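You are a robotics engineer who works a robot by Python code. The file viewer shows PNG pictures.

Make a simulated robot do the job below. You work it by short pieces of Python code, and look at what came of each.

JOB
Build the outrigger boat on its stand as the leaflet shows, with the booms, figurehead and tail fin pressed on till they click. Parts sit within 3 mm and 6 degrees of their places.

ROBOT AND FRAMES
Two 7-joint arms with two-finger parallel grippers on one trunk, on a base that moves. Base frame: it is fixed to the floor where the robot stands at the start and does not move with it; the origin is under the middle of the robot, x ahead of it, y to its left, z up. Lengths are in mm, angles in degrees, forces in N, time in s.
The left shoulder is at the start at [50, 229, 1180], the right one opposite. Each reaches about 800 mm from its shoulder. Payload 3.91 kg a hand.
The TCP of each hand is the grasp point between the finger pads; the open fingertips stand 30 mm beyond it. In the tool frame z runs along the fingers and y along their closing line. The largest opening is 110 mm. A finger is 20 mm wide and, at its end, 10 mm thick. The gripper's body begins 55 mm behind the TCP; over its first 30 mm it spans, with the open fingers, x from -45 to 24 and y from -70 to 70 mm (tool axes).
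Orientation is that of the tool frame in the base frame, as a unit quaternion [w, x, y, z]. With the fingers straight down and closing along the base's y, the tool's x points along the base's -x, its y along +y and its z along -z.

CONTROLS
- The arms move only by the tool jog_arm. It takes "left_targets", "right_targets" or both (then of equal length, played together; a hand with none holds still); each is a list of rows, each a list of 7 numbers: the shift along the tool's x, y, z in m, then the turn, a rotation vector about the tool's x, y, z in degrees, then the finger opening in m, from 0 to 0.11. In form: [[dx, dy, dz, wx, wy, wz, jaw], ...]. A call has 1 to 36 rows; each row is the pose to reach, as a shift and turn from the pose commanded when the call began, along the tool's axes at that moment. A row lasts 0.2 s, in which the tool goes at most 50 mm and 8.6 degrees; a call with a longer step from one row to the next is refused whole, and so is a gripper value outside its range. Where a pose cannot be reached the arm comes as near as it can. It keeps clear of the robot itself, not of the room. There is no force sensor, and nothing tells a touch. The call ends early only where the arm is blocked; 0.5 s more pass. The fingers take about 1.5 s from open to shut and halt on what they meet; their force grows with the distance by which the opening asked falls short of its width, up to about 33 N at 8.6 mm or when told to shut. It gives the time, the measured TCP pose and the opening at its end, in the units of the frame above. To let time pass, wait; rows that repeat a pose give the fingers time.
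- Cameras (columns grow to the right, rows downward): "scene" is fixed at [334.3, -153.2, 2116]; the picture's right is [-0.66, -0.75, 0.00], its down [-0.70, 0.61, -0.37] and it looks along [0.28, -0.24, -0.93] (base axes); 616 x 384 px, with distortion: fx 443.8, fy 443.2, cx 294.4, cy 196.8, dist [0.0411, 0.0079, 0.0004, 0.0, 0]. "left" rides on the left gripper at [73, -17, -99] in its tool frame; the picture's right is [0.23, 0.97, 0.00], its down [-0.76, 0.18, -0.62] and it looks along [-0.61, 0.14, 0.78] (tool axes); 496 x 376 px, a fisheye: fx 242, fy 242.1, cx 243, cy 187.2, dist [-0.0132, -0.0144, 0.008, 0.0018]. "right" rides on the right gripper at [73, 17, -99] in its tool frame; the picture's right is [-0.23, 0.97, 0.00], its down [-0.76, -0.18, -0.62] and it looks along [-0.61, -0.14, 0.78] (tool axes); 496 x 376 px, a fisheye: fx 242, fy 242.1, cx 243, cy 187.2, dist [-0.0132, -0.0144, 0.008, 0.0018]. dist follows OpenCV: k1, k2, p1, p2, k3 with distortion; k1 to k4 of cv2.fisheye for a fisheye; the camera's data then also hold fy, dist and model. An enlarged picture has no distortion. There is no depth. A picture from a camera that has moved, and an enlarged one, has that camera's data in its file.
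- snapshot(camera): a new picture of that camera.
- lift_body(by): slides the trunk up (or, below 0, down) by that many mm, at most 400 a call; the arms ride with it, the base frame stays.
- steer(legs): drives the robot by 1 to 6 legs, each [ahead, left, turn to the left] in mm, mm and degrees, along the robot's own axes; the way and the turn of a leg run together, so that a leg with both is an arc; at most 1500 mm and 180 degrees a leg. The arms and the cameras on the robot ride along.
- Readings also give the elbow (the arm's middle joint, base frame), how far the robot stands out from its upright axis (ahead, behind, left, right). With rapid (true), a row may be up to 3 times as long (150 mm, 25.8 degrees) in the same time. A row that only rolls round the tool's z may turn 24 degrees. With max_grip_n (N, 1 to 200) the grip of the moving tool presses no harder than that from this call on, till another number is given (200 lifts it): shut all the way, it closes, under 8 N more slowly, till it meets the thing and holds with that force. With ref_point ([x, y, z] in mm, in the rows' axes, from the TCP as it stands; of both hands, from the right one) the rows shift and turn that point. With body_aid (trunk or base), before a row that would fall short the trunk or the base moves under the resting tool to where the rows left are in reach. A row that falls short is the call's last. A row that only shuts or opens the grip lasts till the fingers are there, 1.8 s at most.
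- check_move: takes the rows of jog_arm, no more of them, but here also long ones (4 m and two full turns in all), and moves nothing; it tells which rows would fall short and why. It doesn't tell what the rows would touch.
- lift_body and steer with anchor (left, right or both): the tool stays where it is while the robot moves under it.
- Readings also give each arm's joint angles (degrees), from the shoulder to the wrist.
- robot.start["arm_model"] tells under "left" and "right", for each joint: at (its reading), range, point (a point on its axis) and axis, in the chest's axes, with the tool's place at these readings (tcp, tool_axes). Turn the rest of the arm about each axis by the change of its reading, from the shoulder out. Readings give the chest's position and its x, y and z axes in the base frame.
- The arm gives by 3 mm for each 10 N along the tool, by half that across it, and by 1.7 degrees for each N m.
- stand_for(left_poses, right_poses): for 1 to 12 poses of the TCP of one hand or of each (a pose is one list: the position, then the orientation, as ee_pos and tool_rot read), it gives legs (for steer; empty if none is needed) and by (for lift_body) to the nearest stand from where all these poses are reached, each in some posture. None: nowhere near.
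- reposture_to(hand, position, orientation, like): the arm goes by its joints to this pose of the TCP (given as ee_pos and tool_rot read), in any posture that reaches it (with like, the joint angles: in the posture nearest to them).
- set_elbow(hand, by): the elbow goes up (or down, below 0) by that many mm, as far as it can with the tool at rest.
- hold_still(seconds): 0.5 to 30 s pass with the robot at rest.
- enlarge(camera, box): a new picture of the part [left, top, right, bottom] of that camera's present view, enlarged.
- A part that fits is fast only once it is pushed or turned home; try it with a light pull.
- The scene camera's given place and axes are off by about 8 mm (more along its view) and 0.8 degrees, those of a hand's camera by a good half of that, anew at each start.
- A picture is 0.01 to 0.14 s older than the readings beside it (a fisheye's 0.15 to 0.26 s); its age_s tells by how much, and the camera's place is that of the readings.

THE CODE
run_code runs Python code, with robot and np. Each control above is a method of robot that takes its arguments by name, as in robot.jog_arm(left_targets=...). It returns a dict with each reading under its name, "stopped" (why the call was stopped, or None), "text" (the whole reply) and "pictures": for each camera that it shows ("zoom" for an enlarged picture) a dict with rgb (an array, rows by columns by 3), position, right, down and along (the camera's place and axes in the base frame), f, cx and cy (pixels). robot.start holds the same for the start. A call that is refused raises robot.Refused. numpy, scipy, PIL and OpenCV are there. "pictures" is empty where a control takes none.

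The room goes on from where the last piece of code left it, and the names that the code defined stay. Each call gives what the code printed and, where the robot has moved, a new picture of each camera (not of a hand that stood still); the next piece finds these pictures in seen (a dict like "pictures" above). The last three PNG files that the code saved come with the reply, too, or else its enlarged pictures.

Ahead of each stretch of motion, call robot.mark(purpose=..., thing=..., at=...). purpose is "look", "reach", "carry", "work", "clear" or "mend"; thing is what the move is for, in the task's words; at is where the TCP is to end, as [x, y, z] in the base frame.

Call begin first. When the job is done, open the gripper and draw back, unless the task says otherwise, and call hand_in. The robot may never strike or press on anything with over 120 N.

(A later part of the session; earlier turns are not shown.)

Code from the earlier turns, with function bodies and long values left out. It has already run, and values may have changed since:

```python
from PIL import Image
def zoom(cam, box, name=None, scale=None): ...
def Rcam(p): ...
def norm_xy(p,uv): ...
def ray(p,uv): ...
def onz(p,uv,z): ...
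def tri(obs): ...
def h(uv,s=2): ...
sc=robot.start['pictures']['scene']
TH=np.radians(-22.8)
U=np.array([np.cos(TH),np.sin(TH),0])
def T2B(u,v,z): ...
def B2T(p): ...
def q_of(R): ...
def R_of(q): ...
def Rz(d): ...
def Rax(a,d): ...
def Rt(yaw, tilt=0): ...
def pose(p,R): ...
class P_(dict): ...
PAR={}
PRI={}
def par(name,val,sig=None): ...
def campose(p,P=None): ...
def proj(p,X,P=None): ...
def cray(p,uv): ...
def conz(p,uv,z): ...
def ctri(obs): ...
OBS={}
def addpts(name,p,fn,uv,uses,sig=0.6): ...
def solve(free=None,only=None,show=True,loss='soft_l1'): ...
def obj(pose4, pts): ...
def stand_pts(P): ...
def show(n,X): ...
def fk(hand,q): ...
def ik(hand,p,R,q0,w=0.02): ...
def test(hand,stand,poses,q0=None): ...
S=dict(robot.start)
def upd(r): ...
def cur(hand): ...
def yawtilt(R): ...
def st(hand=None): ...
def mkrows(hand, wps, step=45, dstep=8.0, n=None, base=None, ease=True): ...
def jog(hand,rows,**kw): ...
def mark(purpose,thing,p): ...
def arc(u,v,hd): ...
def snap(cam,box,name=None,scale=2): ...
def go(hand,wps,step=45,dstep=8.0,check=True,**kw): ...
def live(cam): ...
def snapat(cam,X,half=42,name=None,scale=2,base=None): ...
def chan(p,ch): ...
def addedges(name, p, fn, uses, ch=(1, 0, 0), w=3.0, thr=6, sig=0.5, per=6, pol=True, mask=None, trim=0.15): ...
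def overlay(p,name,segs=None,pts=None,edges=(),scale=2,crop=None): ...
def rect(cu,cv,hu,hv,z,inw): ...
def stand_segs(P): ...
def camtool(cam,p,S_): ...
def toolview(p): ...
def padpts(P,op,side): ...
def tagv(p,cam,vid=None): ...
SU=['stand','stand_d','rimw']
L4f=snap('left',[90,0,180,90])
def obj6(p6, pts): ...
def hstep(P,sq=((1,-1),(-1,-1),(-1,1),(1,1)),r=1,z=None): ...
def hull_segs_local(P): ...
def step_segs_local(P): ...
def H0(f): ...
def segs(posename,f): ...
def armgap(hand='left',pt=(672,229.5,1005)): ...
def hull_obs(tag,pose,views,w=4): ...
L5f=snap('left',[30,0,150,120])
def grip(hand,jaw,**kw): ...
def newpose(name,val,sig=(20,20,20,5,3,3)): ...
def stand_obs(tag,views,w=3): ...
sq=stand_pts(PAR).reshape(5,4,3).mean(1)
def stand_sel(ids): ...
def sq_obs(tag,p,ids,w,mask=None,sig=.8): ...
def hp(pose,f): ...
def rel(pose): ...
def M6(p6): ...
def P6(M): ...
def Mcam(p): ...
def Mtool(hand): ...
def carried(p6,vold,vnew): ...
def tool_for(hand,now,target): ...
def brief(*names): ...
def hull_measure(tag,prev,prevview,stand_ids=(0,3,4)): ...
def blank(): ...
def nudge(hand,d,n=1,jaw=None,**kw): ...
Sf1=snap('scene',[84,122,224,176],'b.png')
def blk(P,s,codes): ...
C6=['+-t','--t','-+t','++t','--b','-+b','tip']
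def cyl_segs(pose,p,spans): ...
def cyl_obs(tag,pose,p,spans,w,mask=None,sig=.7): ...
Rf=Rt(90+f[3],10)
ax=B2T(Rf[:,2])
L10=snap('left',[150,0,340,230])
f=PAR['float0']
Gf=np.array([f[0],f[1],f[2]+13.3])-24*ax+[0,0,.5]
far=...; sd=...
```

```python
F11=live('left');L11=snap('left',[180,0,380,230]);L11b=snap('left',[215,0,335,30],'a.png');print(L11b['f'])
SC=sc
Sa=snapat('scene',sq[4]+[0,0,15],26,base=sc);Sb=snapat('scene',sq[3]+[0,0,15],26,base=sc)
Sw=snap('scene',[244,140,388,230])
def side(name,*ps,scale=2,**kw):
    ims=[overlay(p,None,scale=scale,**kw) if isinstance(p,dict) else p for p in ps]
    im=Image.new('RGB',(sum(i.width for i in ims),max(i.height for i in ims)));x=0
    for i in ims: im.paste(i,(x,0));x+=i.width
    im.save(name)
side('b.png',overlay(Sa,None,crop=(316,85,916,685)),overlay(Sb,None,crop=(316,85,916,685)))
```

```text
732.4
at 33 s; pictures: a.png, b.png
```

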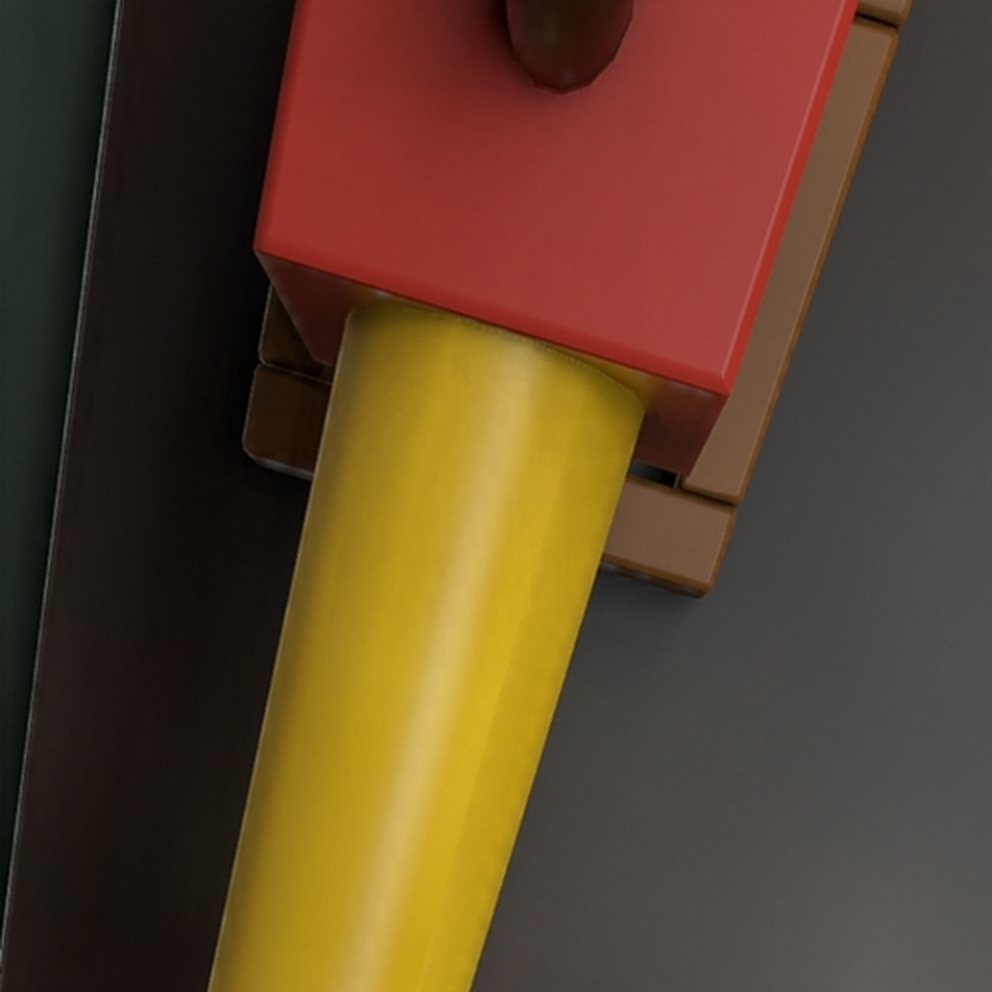

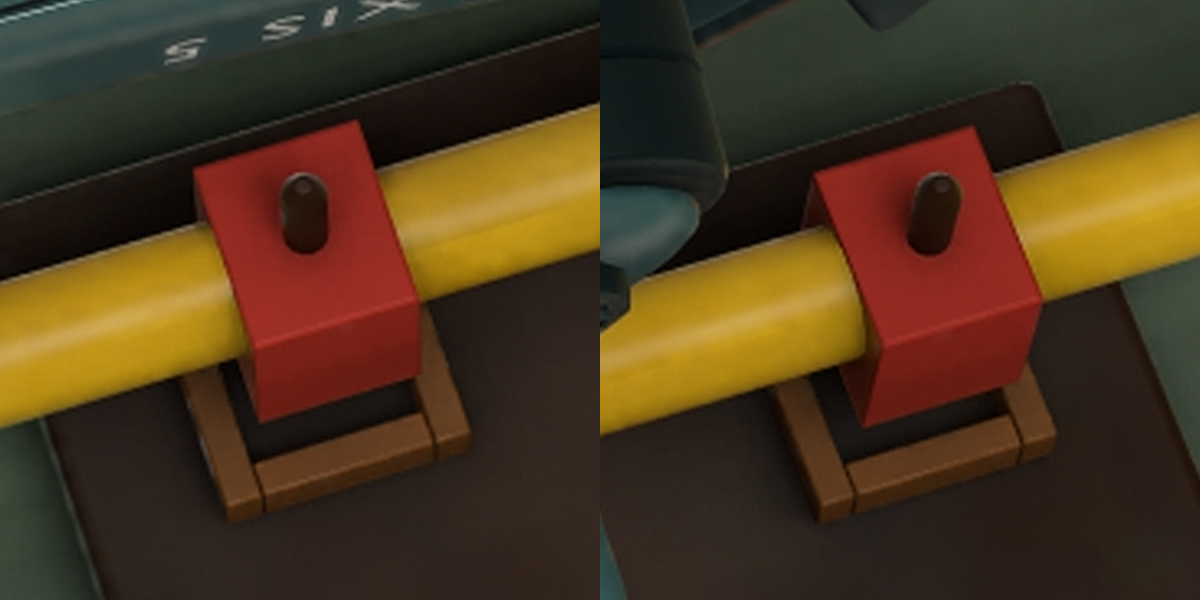

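```python
def cr(pts,ox,oy): return h(np.array(pts,float)+[ox,oy])
newpose('float1',[858,-239,829,0,0,0])
addpts('f1a',Sa,hp('float1',lambda P:blk(P,1,C6)),cr([(359,121),(418,300),(253,350),(193,168),(421,373),(259,424),(303,186)],316,85),['float1','fl'],1.2)
addpts('f1b',Sb,hp('float1',lambda P:blk(P,-1,C6)),cr([(375,127),(443,299),(282,347),(213,174),(419,380),(266,428),(340,186)],316,85),['float1','fl'],1.2)
addpts('f1c',L11b,hp('float1',lambda P:blk(P,-1,['++t','-+t','-+b','++b'])),h([(253,250),(728,396),(690,474),(318,362)]),['float1','fl'],1.5)
def rimpt(P,i,su,sv,inner=False,z=0):
    a,b,c,d,e,f=P['stand_d'];cu,cv=[(-a,-b),(0,0),(-a,b),(a,-b),(a,b)][i];w=P['rimw'][0]*inner
    return obj(P['stand'],[(cu+su*(c-w),cv+sv*(d-w),z)])[0]
addpts('f1r',L11b,lambda P:np.array([rimpt(P,3,-1,1),rimpt(P,3,-1,1,True),rimpt(P,3,1,1),rimpt(P,3,-1,-1,True)+(rimpt(P,3,-1,-1)-rimpt(P,3,-1,-1,True))@U*U]),h([(715,592),(680,487),(241,453),(899,27)]),SU,2)
solve(only=['f1'],free=['float1','v_'+L11['vid']],show=False)
for w in (5,3):
    cyl_obs('f1d','float1',L11,[(-85,-15)],w);cyl_obs('f1e','float1',Sw,[(-160,-118),(118,160)],3)
    addedges('f1f',Sa,lambda P:stand_segs(P)[[32,36]],SU,w=3,sig=1,thr=2);addedges('f1g',Sb,lambda P:stand_segs(P)[[24,28]],SU,w=3,sig=1,thr=2)
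    solve(only=['f1'],free=['float1','v_'+L11['vid']],show=w==3)
def frep(pose,side_):
    print('block feet vs pockets',B2T(obj6(PAR[pose],[(0,-100,0),(0,100,0)]))-B2T(obj(PAR['stand'],[(side_*140,-100,0),(side_*140,100,0)])))
frep('float1',1)
side('a.png',overlay(Sa,None,stand_sel([4])(PAR),hp('float1',lambda P:blk(P,1,C6))(PAR),crop=(316,85,916,685)),overlay(Sb,None,stand_sel([3])(PAR),hp('float1',lambda P:blk(P,-1,C6))(PAR),crop=(316,85,916,685)),overlay(L11b,None,stand_sel([3])(PAR),hp('float1',lambda P:blk(P,-1,C6+['++b']))(PAR),scale=1))
```

```text
float1 [ 858.39 -239.61  831.66    0.02    0.36    0.42] +- [0.22 0.16 0.56 0.09 0.29 0.21]
v_L17 [ 1.05  0.37 -0.37 -0.03  0.02  0.02] +- [0.16 0.28 0.25 0.05 0.05 0.05]
{'f1a': 0.67, 'f1b': 1.19, 'f1c': 1.28, 'f1r': 7.13, 'f1d': 0.48, 'f1e': 1.51}
block feet vs pockets [[ 0.02 -1.25  7.79]
 [ 0.5  -1.26  9.24]]
at 33 s; pictures: a.png
```

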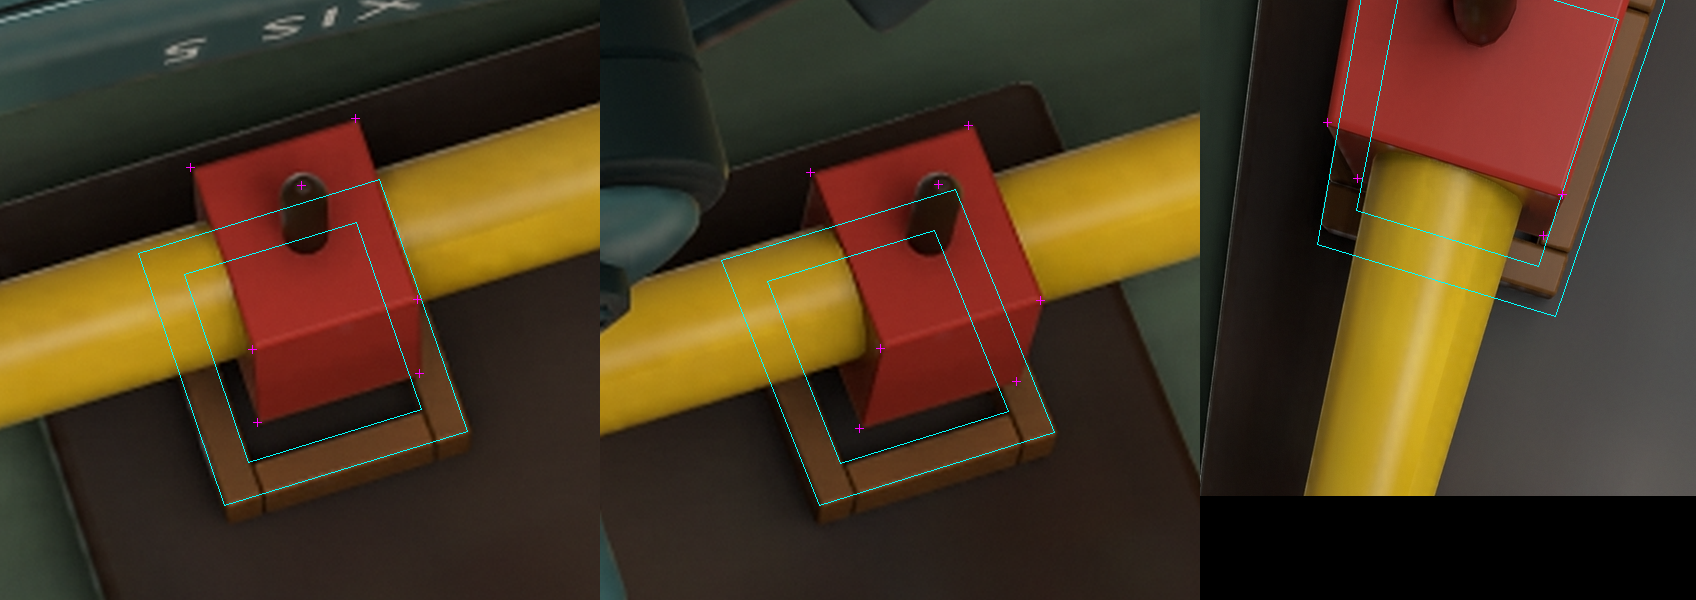

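```python
def settle(): upd(robot.hold_still(seconds=0.5))
settle();st('left')
F12=live('left');L12=snap('left',[180,0,380,230]);L12b=snap('left',[215,0,335,30])
Sa2=snapat('scene',sq[4]+[0,0,15],26,base=sc);Sb2=snapat('scene',sq[3]+[0,0,15],26,base=sc)
side('a.png',overlay(Sa2,None,stand_sel([4])(PAR),hp('float1',lambda P:blk(P,1,C6))(PAR),crop=(316,85,916,685)),overlay(Sb2,None,stand_sel([3])(PAR),hp('float1',lambda P:blk(P,-1,C6))(PAR),crop=(316,85,916,685)),overlay(L12b,None,stand_sel([3])(PAR),hp('float1',lambda P:blk(P,-1,C6+['++b']))(PAR),scale=1))
```

```text
left [ 856.33 -239.26  866.5 ] yaw 89.97 lean [10.25  0.17] open 16.5 q [  62.   50.  -67.   80. -118.   88.    4.] elbow [ 825.   56. 1075.]
chest [ 306.7   100.29 1170.4 ] head -66.5 t 33.7
at 34 s; pictures: scene, a.png
```

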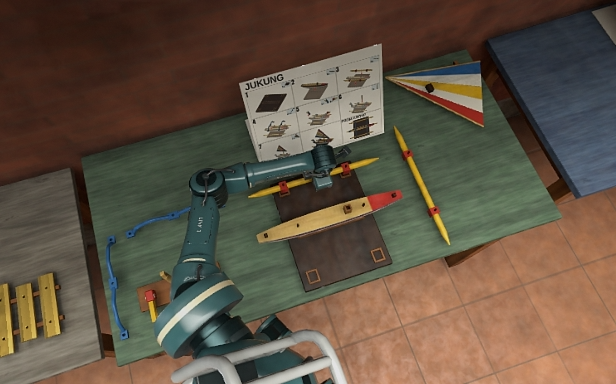

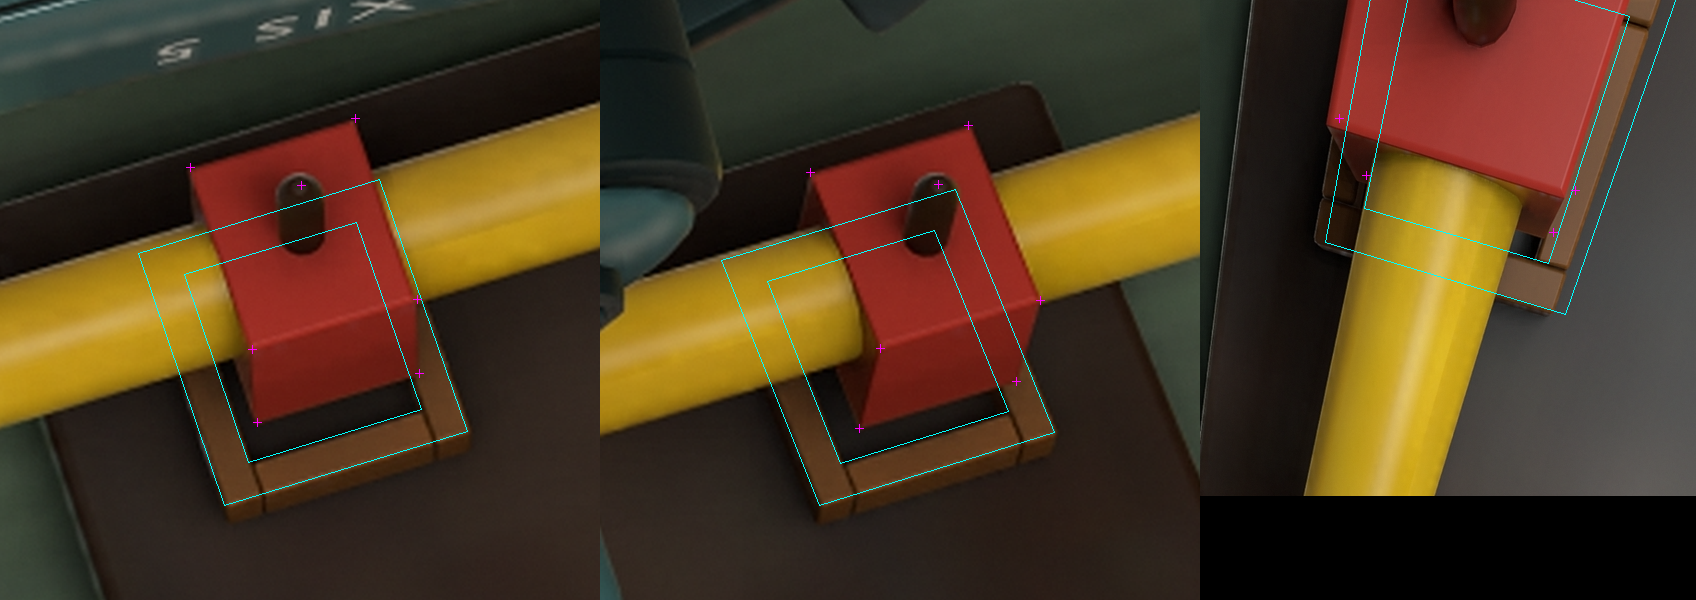

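```python
import itertools
BE=[(a,b) for a in itertools.product((-1,1),repeat=3) for b in itertools.product((-1,1),repeat=3) if a<b and sum(x!=y for x,y in zip(a,b))==1]
def box_sil(pose,boxfn,p,keep=None):
    c,hf=boxfn(PAR);o,_=campose(p);ol=(np.linalg.inv(M6(PAR[pose]))@np.r_[o,1])[:3]-c;E=[]
    for a,b in BE:
        ks=[k for k in range(3) if a[k]==b[k]];vis=[a[k]*ol[k]>hf[k] for k in ks]
        if vis[0]!=vis[1] and (keep is None or keep(a,b)): E.append([a,b,(0,0,0)])
    E=np.array(E,float)
    def f(P):
        c,hf=boxfn(P);return obj6(P[pose],(c+E*hf).reshape(-1,3)).reshape(-1,3,3)
    return f
def fbox(s): return lambda P:(np.array([0,s*P['fl'][3],P['fl'][2]/2]),np.array([P['fl'][0],P['fl'][1],P['fl'][2]/2]))
def float_measure(tag,init,hand,side_,hand_s,show=True,use_hand=True):
    newpose(tag,init,(3,3,3,1,1,1));ids={1:{1:4,-1:3},-1:{1:2,-1:0}}[side_]
    ss={s:snapat('scene',sq[ids[s]]+[0,0,12],26,base=sc) for s in(1,-1)};fr=[tag];ims=[]
    if use_hand:
        F=live(hand);hb=snapat(hand,obj6(PAR[tag],[(0,hand_s*100,10)])[0],50,base=F) if proj(F,obj6(PAR[tag],[(0,hand_s*100,10)]))[0][1]>50 else None
        if hb is None:
            x=proj(F,obj6(PAR[tag],[(0,hand_s*92,10)]))[0][0];hb=snap(hand,[x-60,0,x+60,30])
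        hw_=snap(hand,[160,0,360,200]);fr.append('v_'+hb['vid'])
    for w in (8,5,3):
        for s in ss: addedges(f'{tag}s{s}',ss[s],box_sil(tag,fbox(s),ss[s]),[tag,'fl'],ch=(1,-1.5,.3),w=w*.8,thr=5,sig=.7,per=5,trim=.08)
        if use_hand:
            addedges(tag+'h',hb,box_sil(tag,fbox(hand_s),hb),[tag,'fl'],ch=(1,-1.5,.3),w=w*1.6,thr=5,sig=1.2,per=10,trim=.08)
            cyl_obs(tag+'c',tag,hw_,[(hand_s*85,hand_s*15)],w)
            addedges(tag+'r',hb,lambda P:stand_segs(P)[8*ids[hand_s]:8*ids[hand_s]+4],SU,w=w*1.6,thr=3,sig=1.2,per=10,mask=lambda x:isrim(hb,x))
        solve(only=[tag],free=fr,show=w==3)
    frep(tag,side_)
    ims=[overlay(ss[s],None,stand_sel([ids[s]])(PAR),edges=[f'{tag}s{s}'],crop=(366,135,866,635)) for s in ss]
    if use_hand: ims.append(overlay(hb,None,stand_sel([ids[hand_s]])(PAR),edges=[tag+'h',tag+'r'],scale=1))
    side('a.png',*ims)
    return hb if use_hand else None
def isrim(p,x,r=9):
    a=p['rgb'][max(int(x[1])-r,0):int(x[1])+r,max(int(x[0])-r,0):int(x[0])+r].astype(float).reshape(-1,3)
    red=(a[:,0]>2*a[:,1])&(a[:,0]>70);yel=(a[:,1]>2.2*a[:,2])&(a[:,1]>80)
    return red.mean()+yel.mean()<.05
now=PAR['float1'].copy()
tgt=np.array([far[0],far[1],sd[2]+3,sd[3],0,0])
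r=go('left',[tool_for('left',now,tgt)],step=4);settle()
V13=float_measure('fA2',tgt,'left',1,-1)
```

```text
left [ 854.47 -237.43  862.6 ] yaw 90.26 lean [10.73 -0.12] open 16.5 q [  61.   51.  -68.   81. -118.   87.    5.] elbow [ 821.   64. 1072.]
chest [ 306.61  100.25 1170.4 ] head -66.5 t 34.4
fA2 [ 857.44 -237.83  827.64    0.22   -0.46   -0.15] +- [0.16 0.09 0.38 0.06 0.26 0.16]
v_L20 [ 1.1  -0.19  0.3  -0.01  0.03  0.03] +- [0.13 0.21 0.22 0.05 0.05 0.05]
{'fA2s1': 0.76, 'fA2s-1': 0.44, 'fA2h': 1.44, 'fA2c': 0.72, 'fA2r': 0.78}
block feet vs pockets [[-0.58  0.52  4.76]
 [-0.79  0.52  4.23]]
at 35 s; pictures: scene, left, a.png
```

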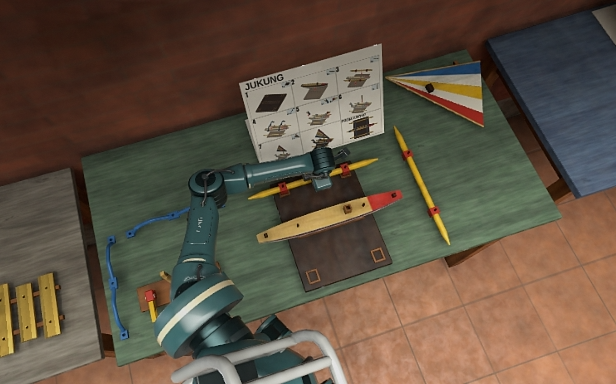

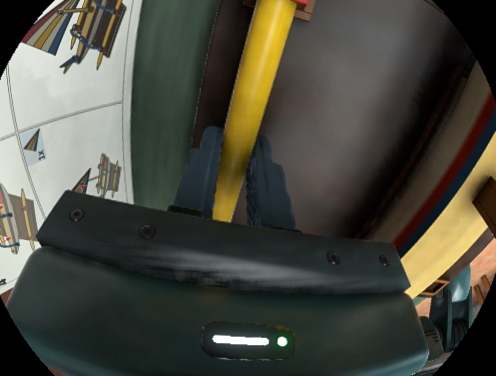

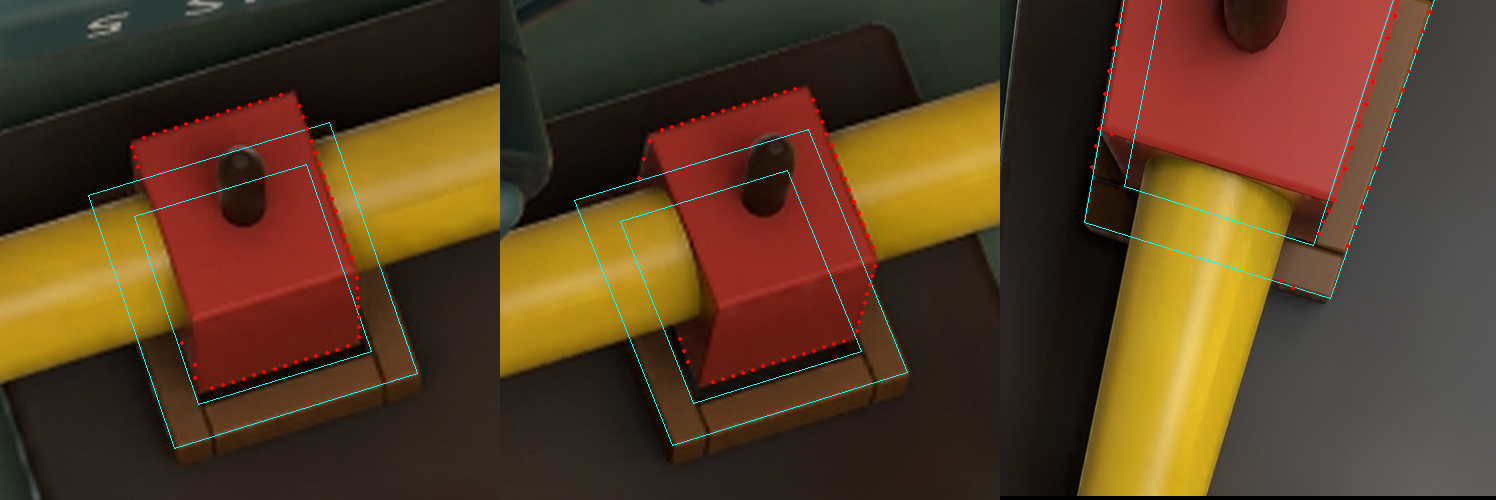

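```python
t,R=cur('left');f_=lambda d:[float(x) for x in R.T@T2B(*d)/1000]+[0,0,0,0.]
r=jog('left',[f_((.6,-.4,-2)),f_((.6,-.4,-7)),f_((.6,-.4,-12))]);st('left');settle()
V14=float_measure('fA3',np.array([far[0],far[1],sd[2]-6,sd[3],0,0]),'left',1,-1)
```

```text
left [ 856.58 -238.06  852.5 ] yaw 90.26 lean [10.73 -0.12] open 16.5 q [  60.   50.  -68.   79. -119.   86.    4.] elbow [ 821.   62. 1070.]
chest [ 306.45  100.62 1170.5 ] head -66.5 t 36.0
fA3 [ 859.26 -239.19  817.36    0.21   -2.91   -0.01] +- [0.17 0.12 0.41 0.07 0.28 0.2 ]
v_L22 [ 1.4  -0.45  0.44 -0.   -0.    0.07] +- [0.12 0.2  0.21 0.05 0.05 0.05]
{'fA3s1': 0.84, 'fA3s-1': 0.43, 'fA3h': 1.04, 'fA3c': 0.87, 'fA3r': 0.67}
block feet vs pockets [[ 1.22 -0.83 -5.76]
 [ 1.05 -0.84 -5.8 ]]
at 36 s; pictures: scene, left, a.png
```

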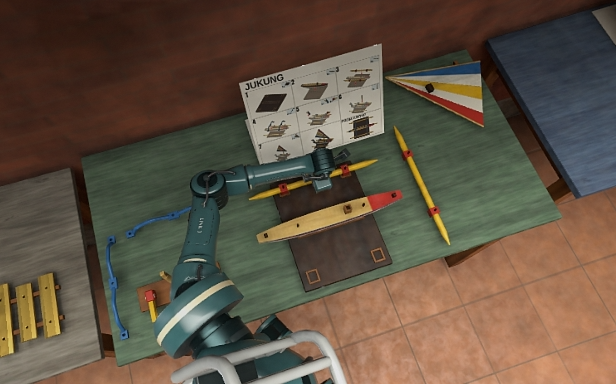

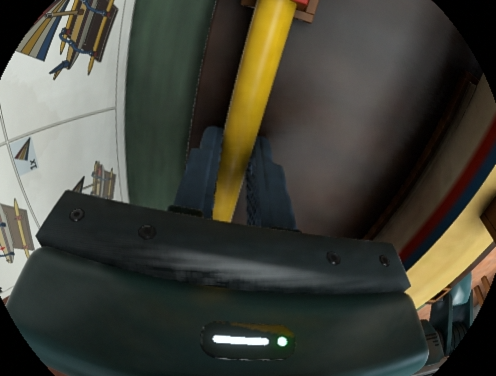

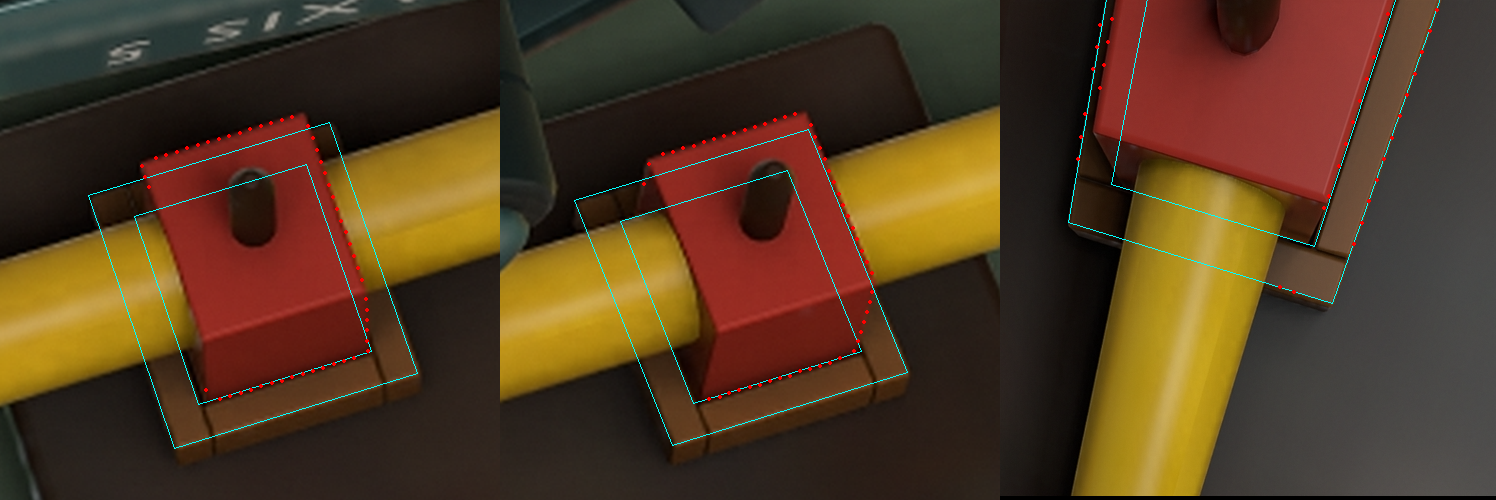

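```python
mark('clear','float',(800,-200,975))
t,R=cur('left');p0=B2T(t)
r=jog('left',[[0,0,-.001,0,0,0,0.036]])
r=go('left',[(p0+[-5,0,45],R,38),((800,-190,985),Rt(90),42)])
def scan(hand,stand,poses):
    u0,v0,hd,cz=stand;Rc=Rz(np.degrees(TH)+hd);c=T2B(u0,v0,cz);out=[]
    for name,p,R in poses:
        best=None
        for j7 in(-120,0,120):
            q0=np.array([75,60,-90,100,-90,80,j7],float)
            q,err,mg,el=ik(hand,Rc.T@(T2B(*p)-c),Rc.T@R,q0)
            s=mg-5*err
            if best is None or s>best[0]: best=(s,q,err,mg)
        out.append(f'{name}:{"X" if best[2]>1 else round(best[3])}({best[1][6]:.0f})')
    print(hand,stand,' '.join(out))
LP=[('b1',(877,197,860),Rt(90)),('b1p',(718,-339,910),Rt(0)),('b1p180',(718,-339,910),Rt(180)),('b2',(733,400,860),Rt(180)),('b2_0',(733,400,860),Rt(0)),('b2p',(718,-139,910),Rt(180)),('fig0',(673,310,865),Rt(0)),('figp90',(718,-439,925),Rt(90)),('fin0',(673,150,860),Rt(0)),('finp90',(718,-39,920),Rt(90)),('hold',(718,-200,880),Rt(90))]
RP=[('f2',(746,-548,836),Rt(0)),('f2_180',(746,-548,836),Rt(180)),('f2p',(578,-239,855),Rt(-90)),('bow',(718,-439,945),Rt(-90)),('hold',(718,-240,880),Rt(-90))]
for s_ in [(335,-110,-15,1170),(345,-70,-8,1170),(345,-120,-8,1170),(320,-150,-25,1170)]:
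    scan('left',s_,LP);scan('right',s_,RP)
```

```text
left [ 800.56 -188.39  987.7 ] yaw 90.12 lean [0.03 0.25] open 42.2 q [  67.   60.  -58.   99. -100.  103.   12.] elbow [ 841.  105. 1116.]
chest [ 306.66  100.38 1170.4 ] head -66.5 t 38.6
left (335, -110, -15, 1170) b1:41(-55) b1p:15(-86) b1p180:15(94) b2:42(6) b2_0:X(-172) b2p:31(99) fig0:19(-153) figp90:X(-11) fin0:8(-115) finp90:18(2) hold:36(10)
right (335, -110, -15, 1170) f2:9(-163) f2_180:41(17) f2p:16(-0) bow:31(-50) hold:36(-23)
left (345, -70, -8, 1170) b1:39(-50) b1p:X(-96) b1p180:X(84) b2:42(16) b2_0:8(-164) b2p:35(97) fig0:19(-142) figp90:X(-14) fin0:10(-107) finp90:27(4) hold:25(6)
right (345, -70, -8, 1170) f2:5(-167) f2_180:43(13) f2p:6(-2) bow:30(-54) hold:32(-21)
left (345, -120, -8, 1170) b1:40(-57) b1p:8(-89) b1p180:8(91) b2:50(6) b2_0:X(-172) b2p:34(96) fig0:18(-154) figp90:X(-11) fin0:11(-118) finp90:21(-1) hold:34(7)
right (345, -120, -8, 1170) f2:15(-157) f2_180:42(22) f2p:10(8) bow:30(-45) hold:35(-15)
left (320, -150, -25, 1170) b1:46(-63) b1p:35(-78) b1p180:34(102) b2:32(-10) b2_0:17(155) b2p:19(99) fig0:3(-169) figp90:17(4) fin0:8(-125) finp90:10(-4) hold:29(13)
right (320, -150, -25, 1170) f2:9(-163) f2_180:39(17) f2p:29(-6) bow:32(-51) hold:22(-29)
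at 39 s; pictures: scene, left
```

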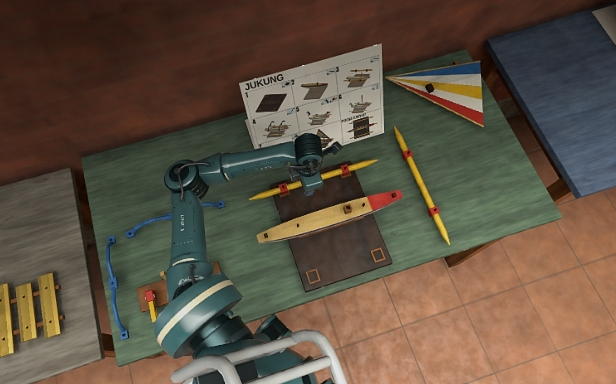

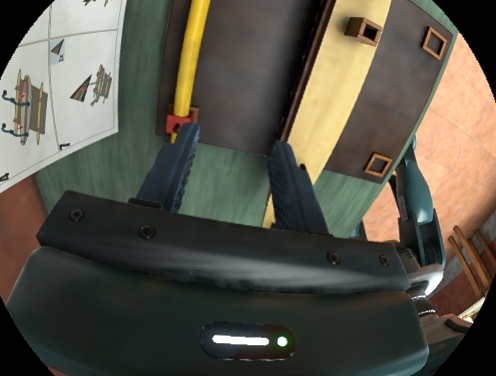

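```python
leg=arc(317,-150,-25);print(leg)
mark('reach','float',(746,-548,836))
r=upd(robot.steer(legs=[leg]));print(r.get('cut short'));st()
Sf2=snap('scene',[375,120,475,255],'a.png')
```

```text
[190.70225260212186, -171.02227960798697, 41.5]
None
left [877.15 -44.68 985.2 ] yaw 131.19 lean [-0.15  0.39] open 42.2 q [  67.   60.  -58.   99. -100.  103.   12.] elbow [ 716.  202. 1114.]
right [ 414.61 -620.41 1109.4 ] yaw -25.72 lean [0. 0.] open 110.2 q [  46.   89.  -18.  126.  -73.  113. -141.] elbow [ 143. -667. 1179.]
chest [ 314.58 -149.15 1168.5 ] head -26.0 t 41.2
at 41 s; pictures: scene, right, left, a.png
```

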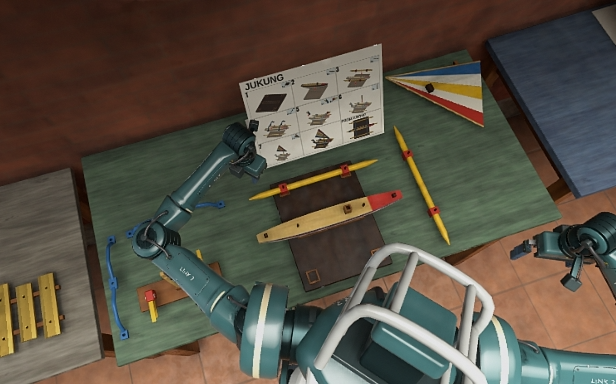

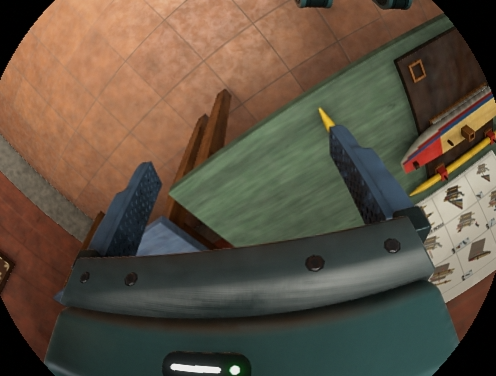

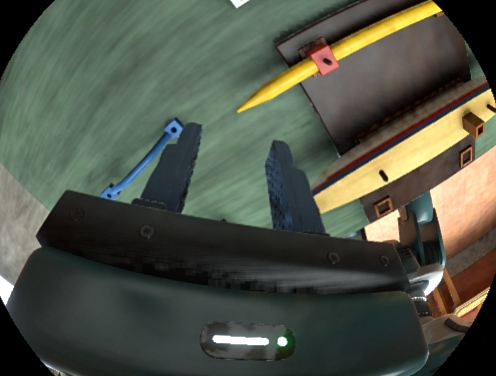

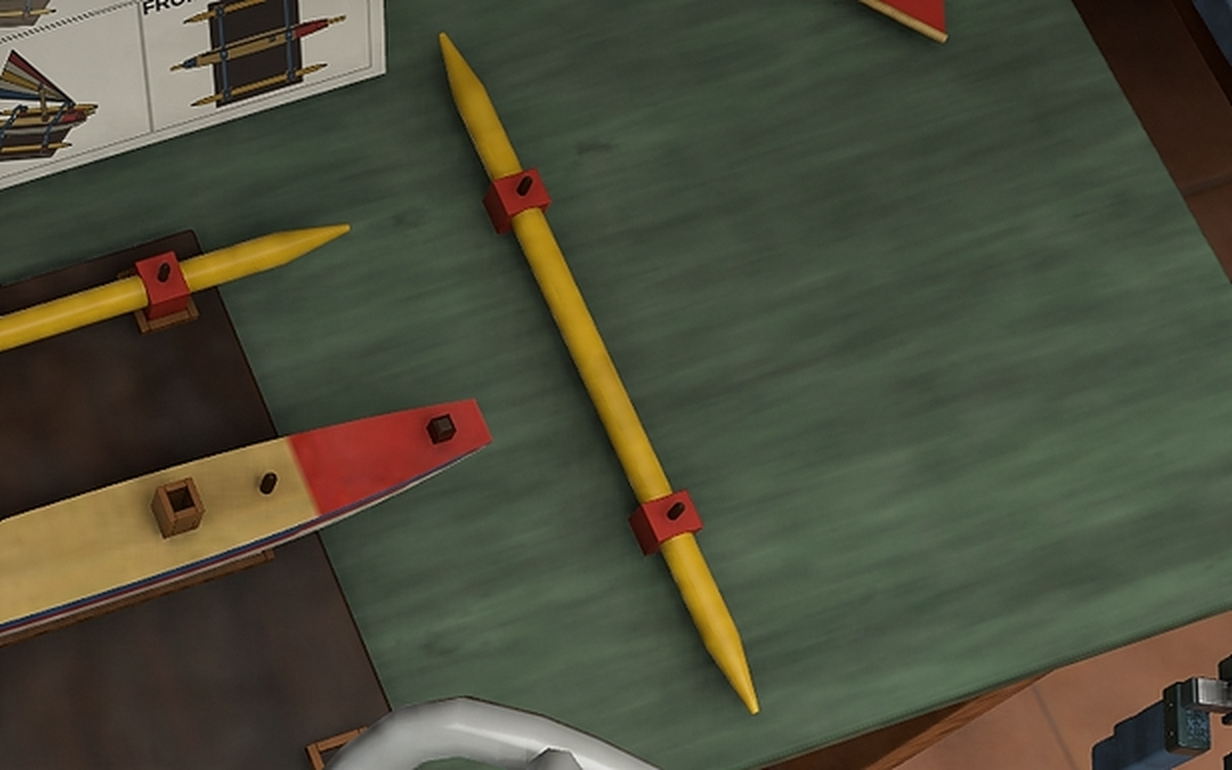

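```python
settle()
FR=live('right');FL=live('left')
R2a=snapat('right',sq[0],42,base=FR);R2b=snapat('right',obj6(PAR['hull4'],[(0,-120,0)])[0],50,base=FR)
R2p1=snap('right',[95,145,185,235]);R2p2=snap('right',[305,110,395,200])
L15a=snapat('left',sq[2],42,base=FL);L15b=snapat('left',sq[4],42,base=FL);L15c=snapat('left',sq[0],42,base=FL);L15d=snap('left',[85,95,215,225])
for k in list(OBS):
    if k.startswith(('f1','fA3','h1S')): OBS.pop(k)
for k in PRI:
    if k.startswith('v_L') and k not in('v_L0','v_L20','v_L22','v_'+FL['vid']): PRI[k]=(np.zeros(6),np.array([1.2,1.2,1.2,.12,.12,.12]))
side('a.png',overlay(R2a,None,stand_segs(PAR),scale=1),overlay(L15a,None,stand_segs(PAR),scale=1),overlay(L15c,None,stand_segs(PAR),scale=1))
side('b.png',R2p1,R2p2,scale=1)
side('c.png',overlay(L15d,None,scale=2),overlay(L15b,None,stand_segs(PAR),scale=1))
```

```text
at 42 s; pictures: scene, a.png, b.png, c.png
```

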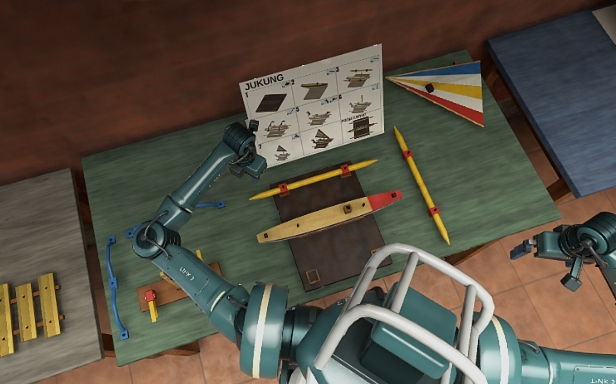

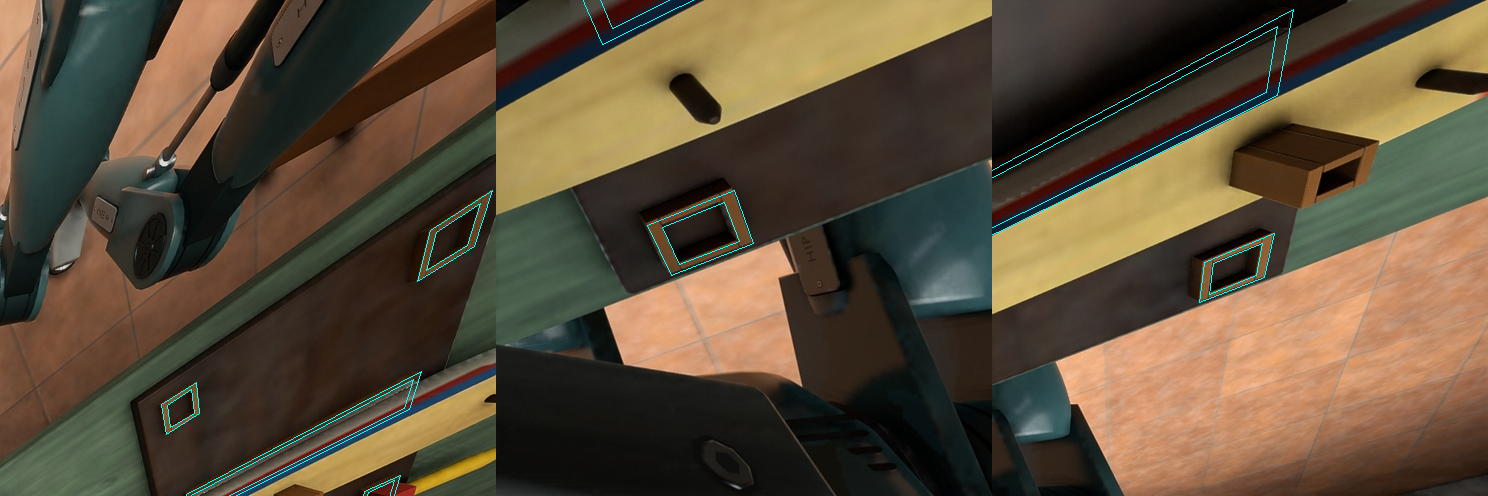

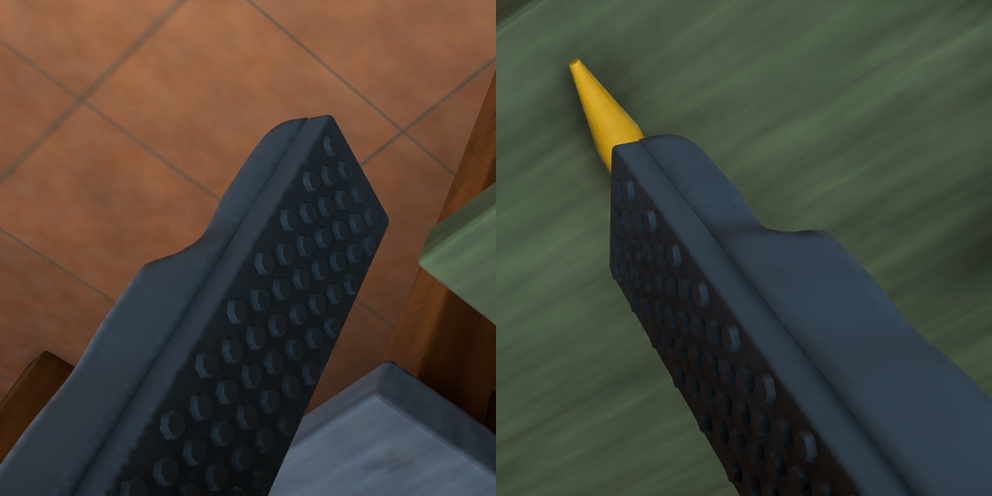

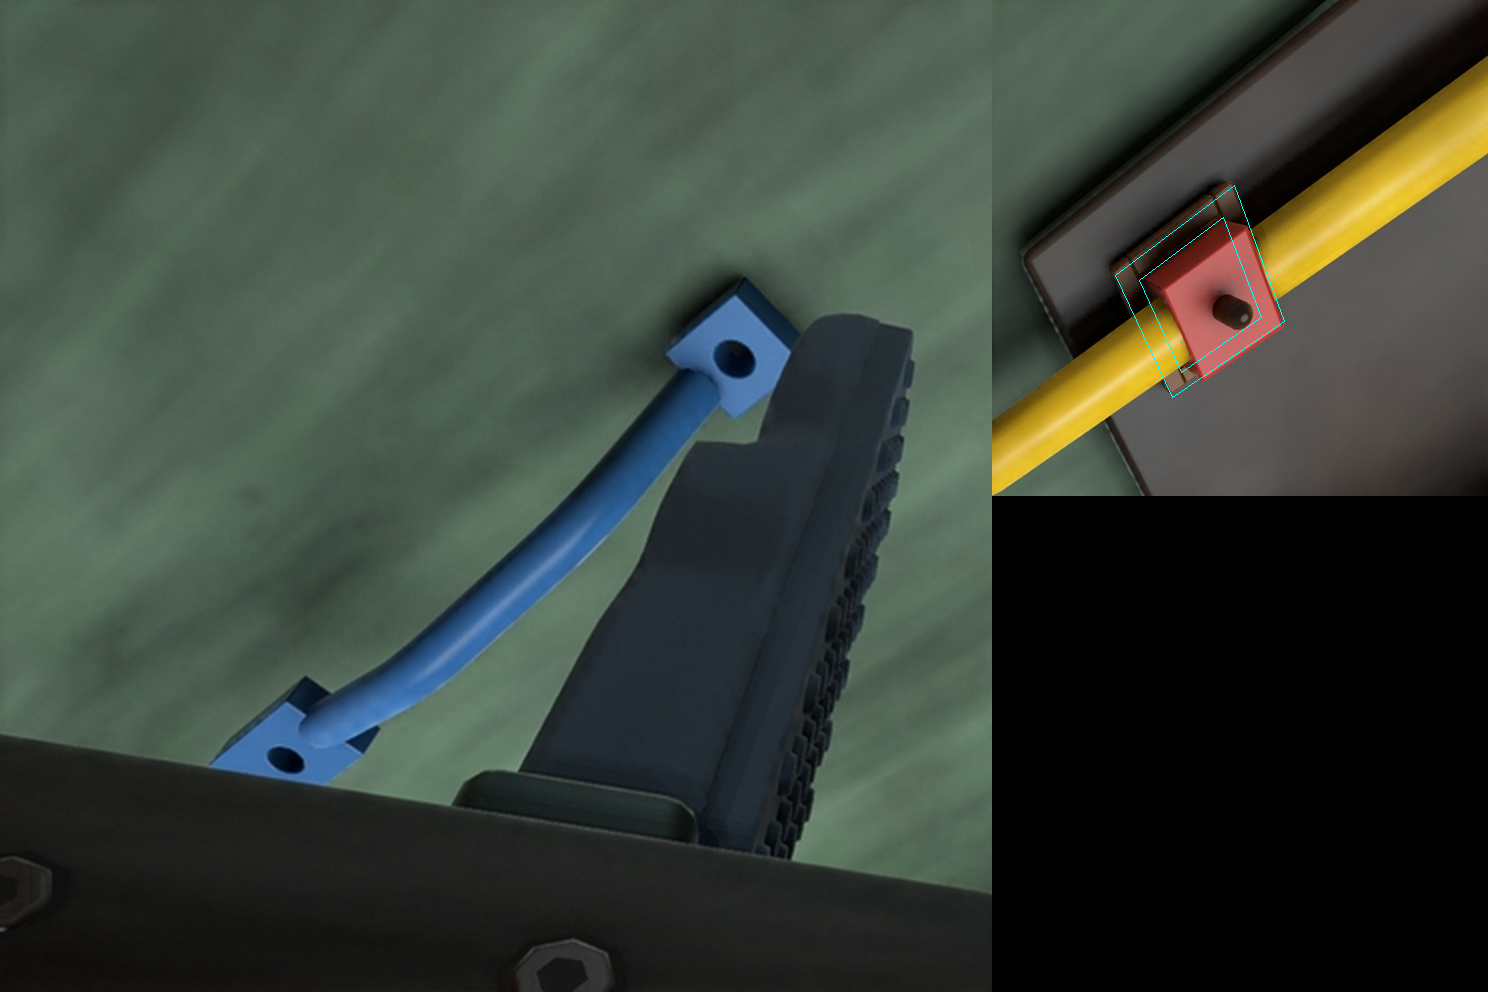

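```python
addpts('padR2a',toolview(R2p1),lambda P:padpts(P,110.2,-1),[(330,114),(390,222)],['pad'],3)
addpts('padR2b',toolview(R2p2),lambda P:padpts(P,110.2,1),[(116,146),(114,274)],['pad'],3)
for w in (5,3):
    sq_obs('R2a',R2a,[0,2],w*.6,sig=.5);sq_obs('L15a',L15a,[2],w);sq_obs('L15c',L15c,[0],w)
    addedges('L15b',L15b,lambda P:stand_segs(P)[32:36],SU,w=w*2,thr=3,sig=1.2,mask=lambda x:isrim(L15b,x))
    solve(show=False)
solve(show=['c_','stand','pad','fl','hull','v_'+FR['vid'],'v_'+FL['vid'],'v_L20'])
sd=PAR['stand'];sq=stand_pts(PAR).reshape(5,4,3).mean(1);ZT=798.5
newpose('fB0',[748,-550,ZT,90,0,0],(10,10,.5,3,.03,.03))
addpts('fB0p',Sf2,hp('fB0',lambda P:np.r_[blk(P,-1,['tip']),blk(P,1,['tip'])]),h([(527,179),(680,506)]),['fB0','fl'],1.5);solve(only=['fB0'],free=['fB0'],show=False)
Sg={s:snapat('scene',obj6(PAR['fB0'],[(0,100*s,12)])[0],26,base=sc) for s in(1,-1)}
for w in (6,3):
    for s in Sg: addedges(f'fB0s{s}',Sg[s],box_sil('fB0',fbox(s),Sg[s]),['fB0','fl'],ch=(1,-1.5,.3),w=w,thr=5,sig=.7,per=5,trim=.08)
    solve(only=['fB0'],free=['fB0'],show=w==3)
side('a.png',*[overlay(Sg[s],None,edges=[f'fB0s{s}'],scale=1) for s in Sg])
```

```text
c_left [ 3.55  4.07  1.3  -0.07  0.44 -0.08] +- [0.22 0.4  0.69 0.04 0.04 0.05]
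c_right [ 1.56 -2.95  2.13 -0.03  0.47 -0.7 ] +- [0.24 0.43 0.73 0.05 0.06 0.05]
c_scene [ 3.57  3.46 21.54 -1.23 -0.12 -0.16] +- [1.25 1.41 1.16 0.06 0.05 0.05]
fl [13.01 10.88 25.35 99.89 15.58  9.09 14.79] +- [0.06 0.04 0.26 0.1  0.24 0.08 0.28]
float0 [1125.07  206.1   800.44   -1.3     0.      0.01] +- [0.61 0.63 1.14 0.08 0.03 0.03]
floor [ 373.94 -228.74   -0.      0.22] +- [0.81 0.89 0.01 0.07]
hull0 [999.15 183.86 859.85   0.2   -0.07  -0.  ] +- [0.52 0.57 1.07 0.06 0.05 0.05]
hull1 [ 718.73 -240.68  888.46    0.52   -0.84    0.75] +- [0.3  0.36 0.81 0.09 0.12 0.22]
hull2 [ 719.07 -237.91  887.1     0.07   -0.04   -0.05] +- [0.31 0.38 0.83 0.12 0.12 0.33]
hull3 [ 718.93 -238.32  878.59    0.2     0.06   -0.33] +- [0.31 0.38 0.83 0.12 0.12 0.33]
hull4 [ 718.76 -238.35  877.57    0.18   -0.05   -0.14] +- [0.31 0.38 0.83 0.12 0.12 0.33]
pad [ 9.88 29.58  0.98] +- [0.13 0.61 0.25]
stand [ 718.55 -238.17  822.41    0.18] +- [0.25 0.26 0.75 0.05]
stand_d [139.92  99.93  18.58  16.6   21.59 105.49] +- [0.1  0.07 0.02 0.02 0.05 0.09]
v_L20 [ 0.66 -0.29  0.48 -0.01  0.02 -0.  ] +- [0.26 0.29 0.29 0.05 0.05 0.05]
v_L26 [ 0.07  0.08 -0.13 -0.02  0.02  0.01] +- [0.3  0.32 0.31 0.04 0.04 0.04]
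v_R26 [ 0.07  0.12  0.03 -0.01 -0.    0.03] +- [0.36 0.36 0.38 0.04 0.04 0.04]
{'floorS': 0.98, 'floorR': 0.74, 'floorL': 1.12, 'standS': 0.8, 'standR': 0.77, 'standL': 1.13, 'standL1': 1.27, 'standL2': 0.84, 'standL3': 0.9, 'padL3a': 1.3, 'padL3b': 1.16, 'padL0': 1.27, 'padR0': 0.44, 'padR0b': 0.37, 'stES': 0.25, 'stER': 0.34, 'stEL1': 0.3, 'stEL2': 0.32, 'stEL3': 0.27, 'stEL3a': 0.18, 'stEL3b': 0.74, 'stEL3c': 0.1, 'h0Ls': 1.16, 'h0S1': 0.69, 'h0S': 0.41, 'h0L': 1.42, 'h0EL4': 0.28, 'h0ES': 0.18, 'h0EL4s': 0.13, 'h0EL4p': 0.09, 'h0L5E0': 0.18, 'h0L5M1': 0.38, 'h0L5E1': 0.12, 'h1T0': 0.11, 'h1T1': 0.27, 'h1T2': 0.11, 'h1T3': 0.36, 'h1T4': 0.26, 'h1Ls': 0.73, 'h1LE0': 0.08, 'h1LM0': 0.31, 'h1Lh': 0.14, 'h1Lw': 0.27, 'hull2T0': 0.11, 'hull2T3': 0.28, 'hull2T4': 0.14, 'hull2LE0': 0.07, 'hull2LM0': 0.38, 'hull2Lh': 0.1, 'hull3T0': 0.1, 'hull3T3': 0.3, 'hull3T4': 0.16, 'hull3LE0': 0.07, 'hull3LM0': 0.35, 'hull3Lh': 0.09, 'hull4T0': 0.09, 'hull4T3': 0.36, 'hull4T4': 0.22, 'hull4LE0': 0.07, 'hull4LM0': 0.34, 'hull4Lh': 0.1, 'f0a': 0.68, 'f0b': 0.73, 'f0c': 1.0, 'f0d': 0.85, 'f0e': 0.18, 'f0f': 0.14, 'f0g': 0.08, 'fA2s1': 0.51, 'fA2s-1': 0.41, 'fA2h': 1.25, 'fA2c': 0.24, 'fA2r': 0.6, 'padR2a': 0.11, 'padR2b': 0.52, 'R2a': 0.13, 'L15a': 0.37, 'L15c': 0.1, 'L15b': 1.11}
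fB0 [ 752.8  -550.69  800.16   90.18   -0.     -0.03] +- [0.12 0.17 0.39 0.03 0.03 0.03]
{'fB0p': 0.44, 'fB0s1': 0.51, 'fB0s-1': 0.54}
at 42 s; pictures: a.png
```

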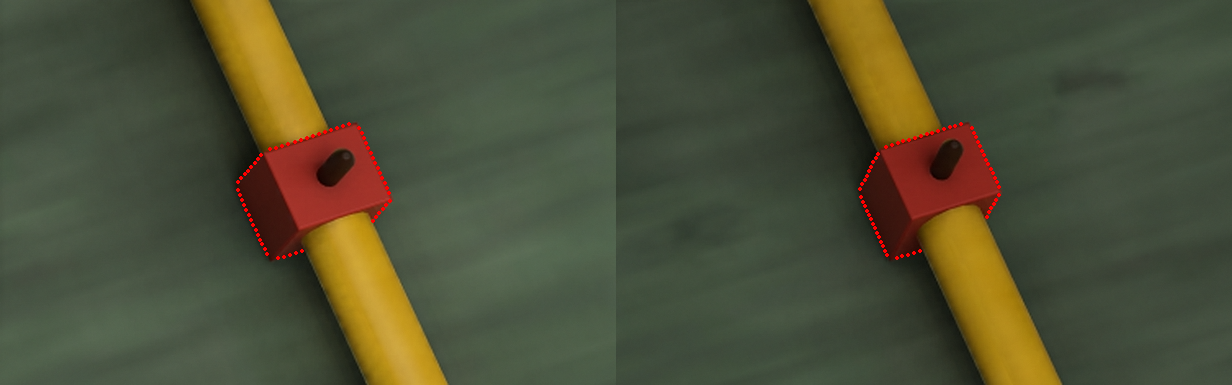

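```python
ZT=800.2
f=PAR['fB0'];Rg=Rt(f[3]-90);G=np.array([f[0],f[1],ZT+35.5])
mark('reach','float',G)
r=go('right',[((640,-575,1010),Rt(-8),70),(G+[-3,0,85],Rg,48),(G+[0,0,45],Rg,42)]);settle();st('right')
R3=snap('right',[150,0,350,230])
for w in (8,4):
    cyl_obs('fB0c','fB0',R3,[(-80,85)],w);solve(only=['fB0'],free=['fB0','v_'+R3['vid']],show=w==4)
overlay(R3,'a.png',cyl_segs('fB0',R3,[(-80,85)])(PAR),hp('fB0',lambda P:blk(P,1,['--t','+-t','--b','+-b']))(PAR),edges=['fB0c'],scale=1);
```

```text
right [ 754.42 -550.35  880.2 ] yaw -0.04 lean [0. 0.] open 41.9 q [  73.   26.  -79.   67. -105.   87. -166.] elbow [ 458. -606. 1090.]
chest [ 314.62 -150.54 1168.2 ] head -25.9 t 44.6
right [ 754.46 -550.45  880.5 ] yaw -0.04 lean [0. 0.] open 41.9 q [  73.   26.  -79.   67. -105.   87. -166.] elbow [ 458. -606. 1090.]
chest [ 314.62 -150.54 1168.2 ] head -25.9 t 45.1
fB0 [ 752.78 -550.66  800.22   90.18   -0.     -0.03] +- [0.12 0.16 0.37 0.03 0.03 0.03]
v_R28 [-0.39  0.15 -0.04 -0.   -0.01 -0.01] +- [0.22 0.39 0.4  0.05 0.05 0.05]
{'fB0p': 0.44, 'fB0s1': 0.5, 'fB0s-1': 0.53, 'fB0c': 0.22}
at 45 s; pictures: scene, right, a.png
```

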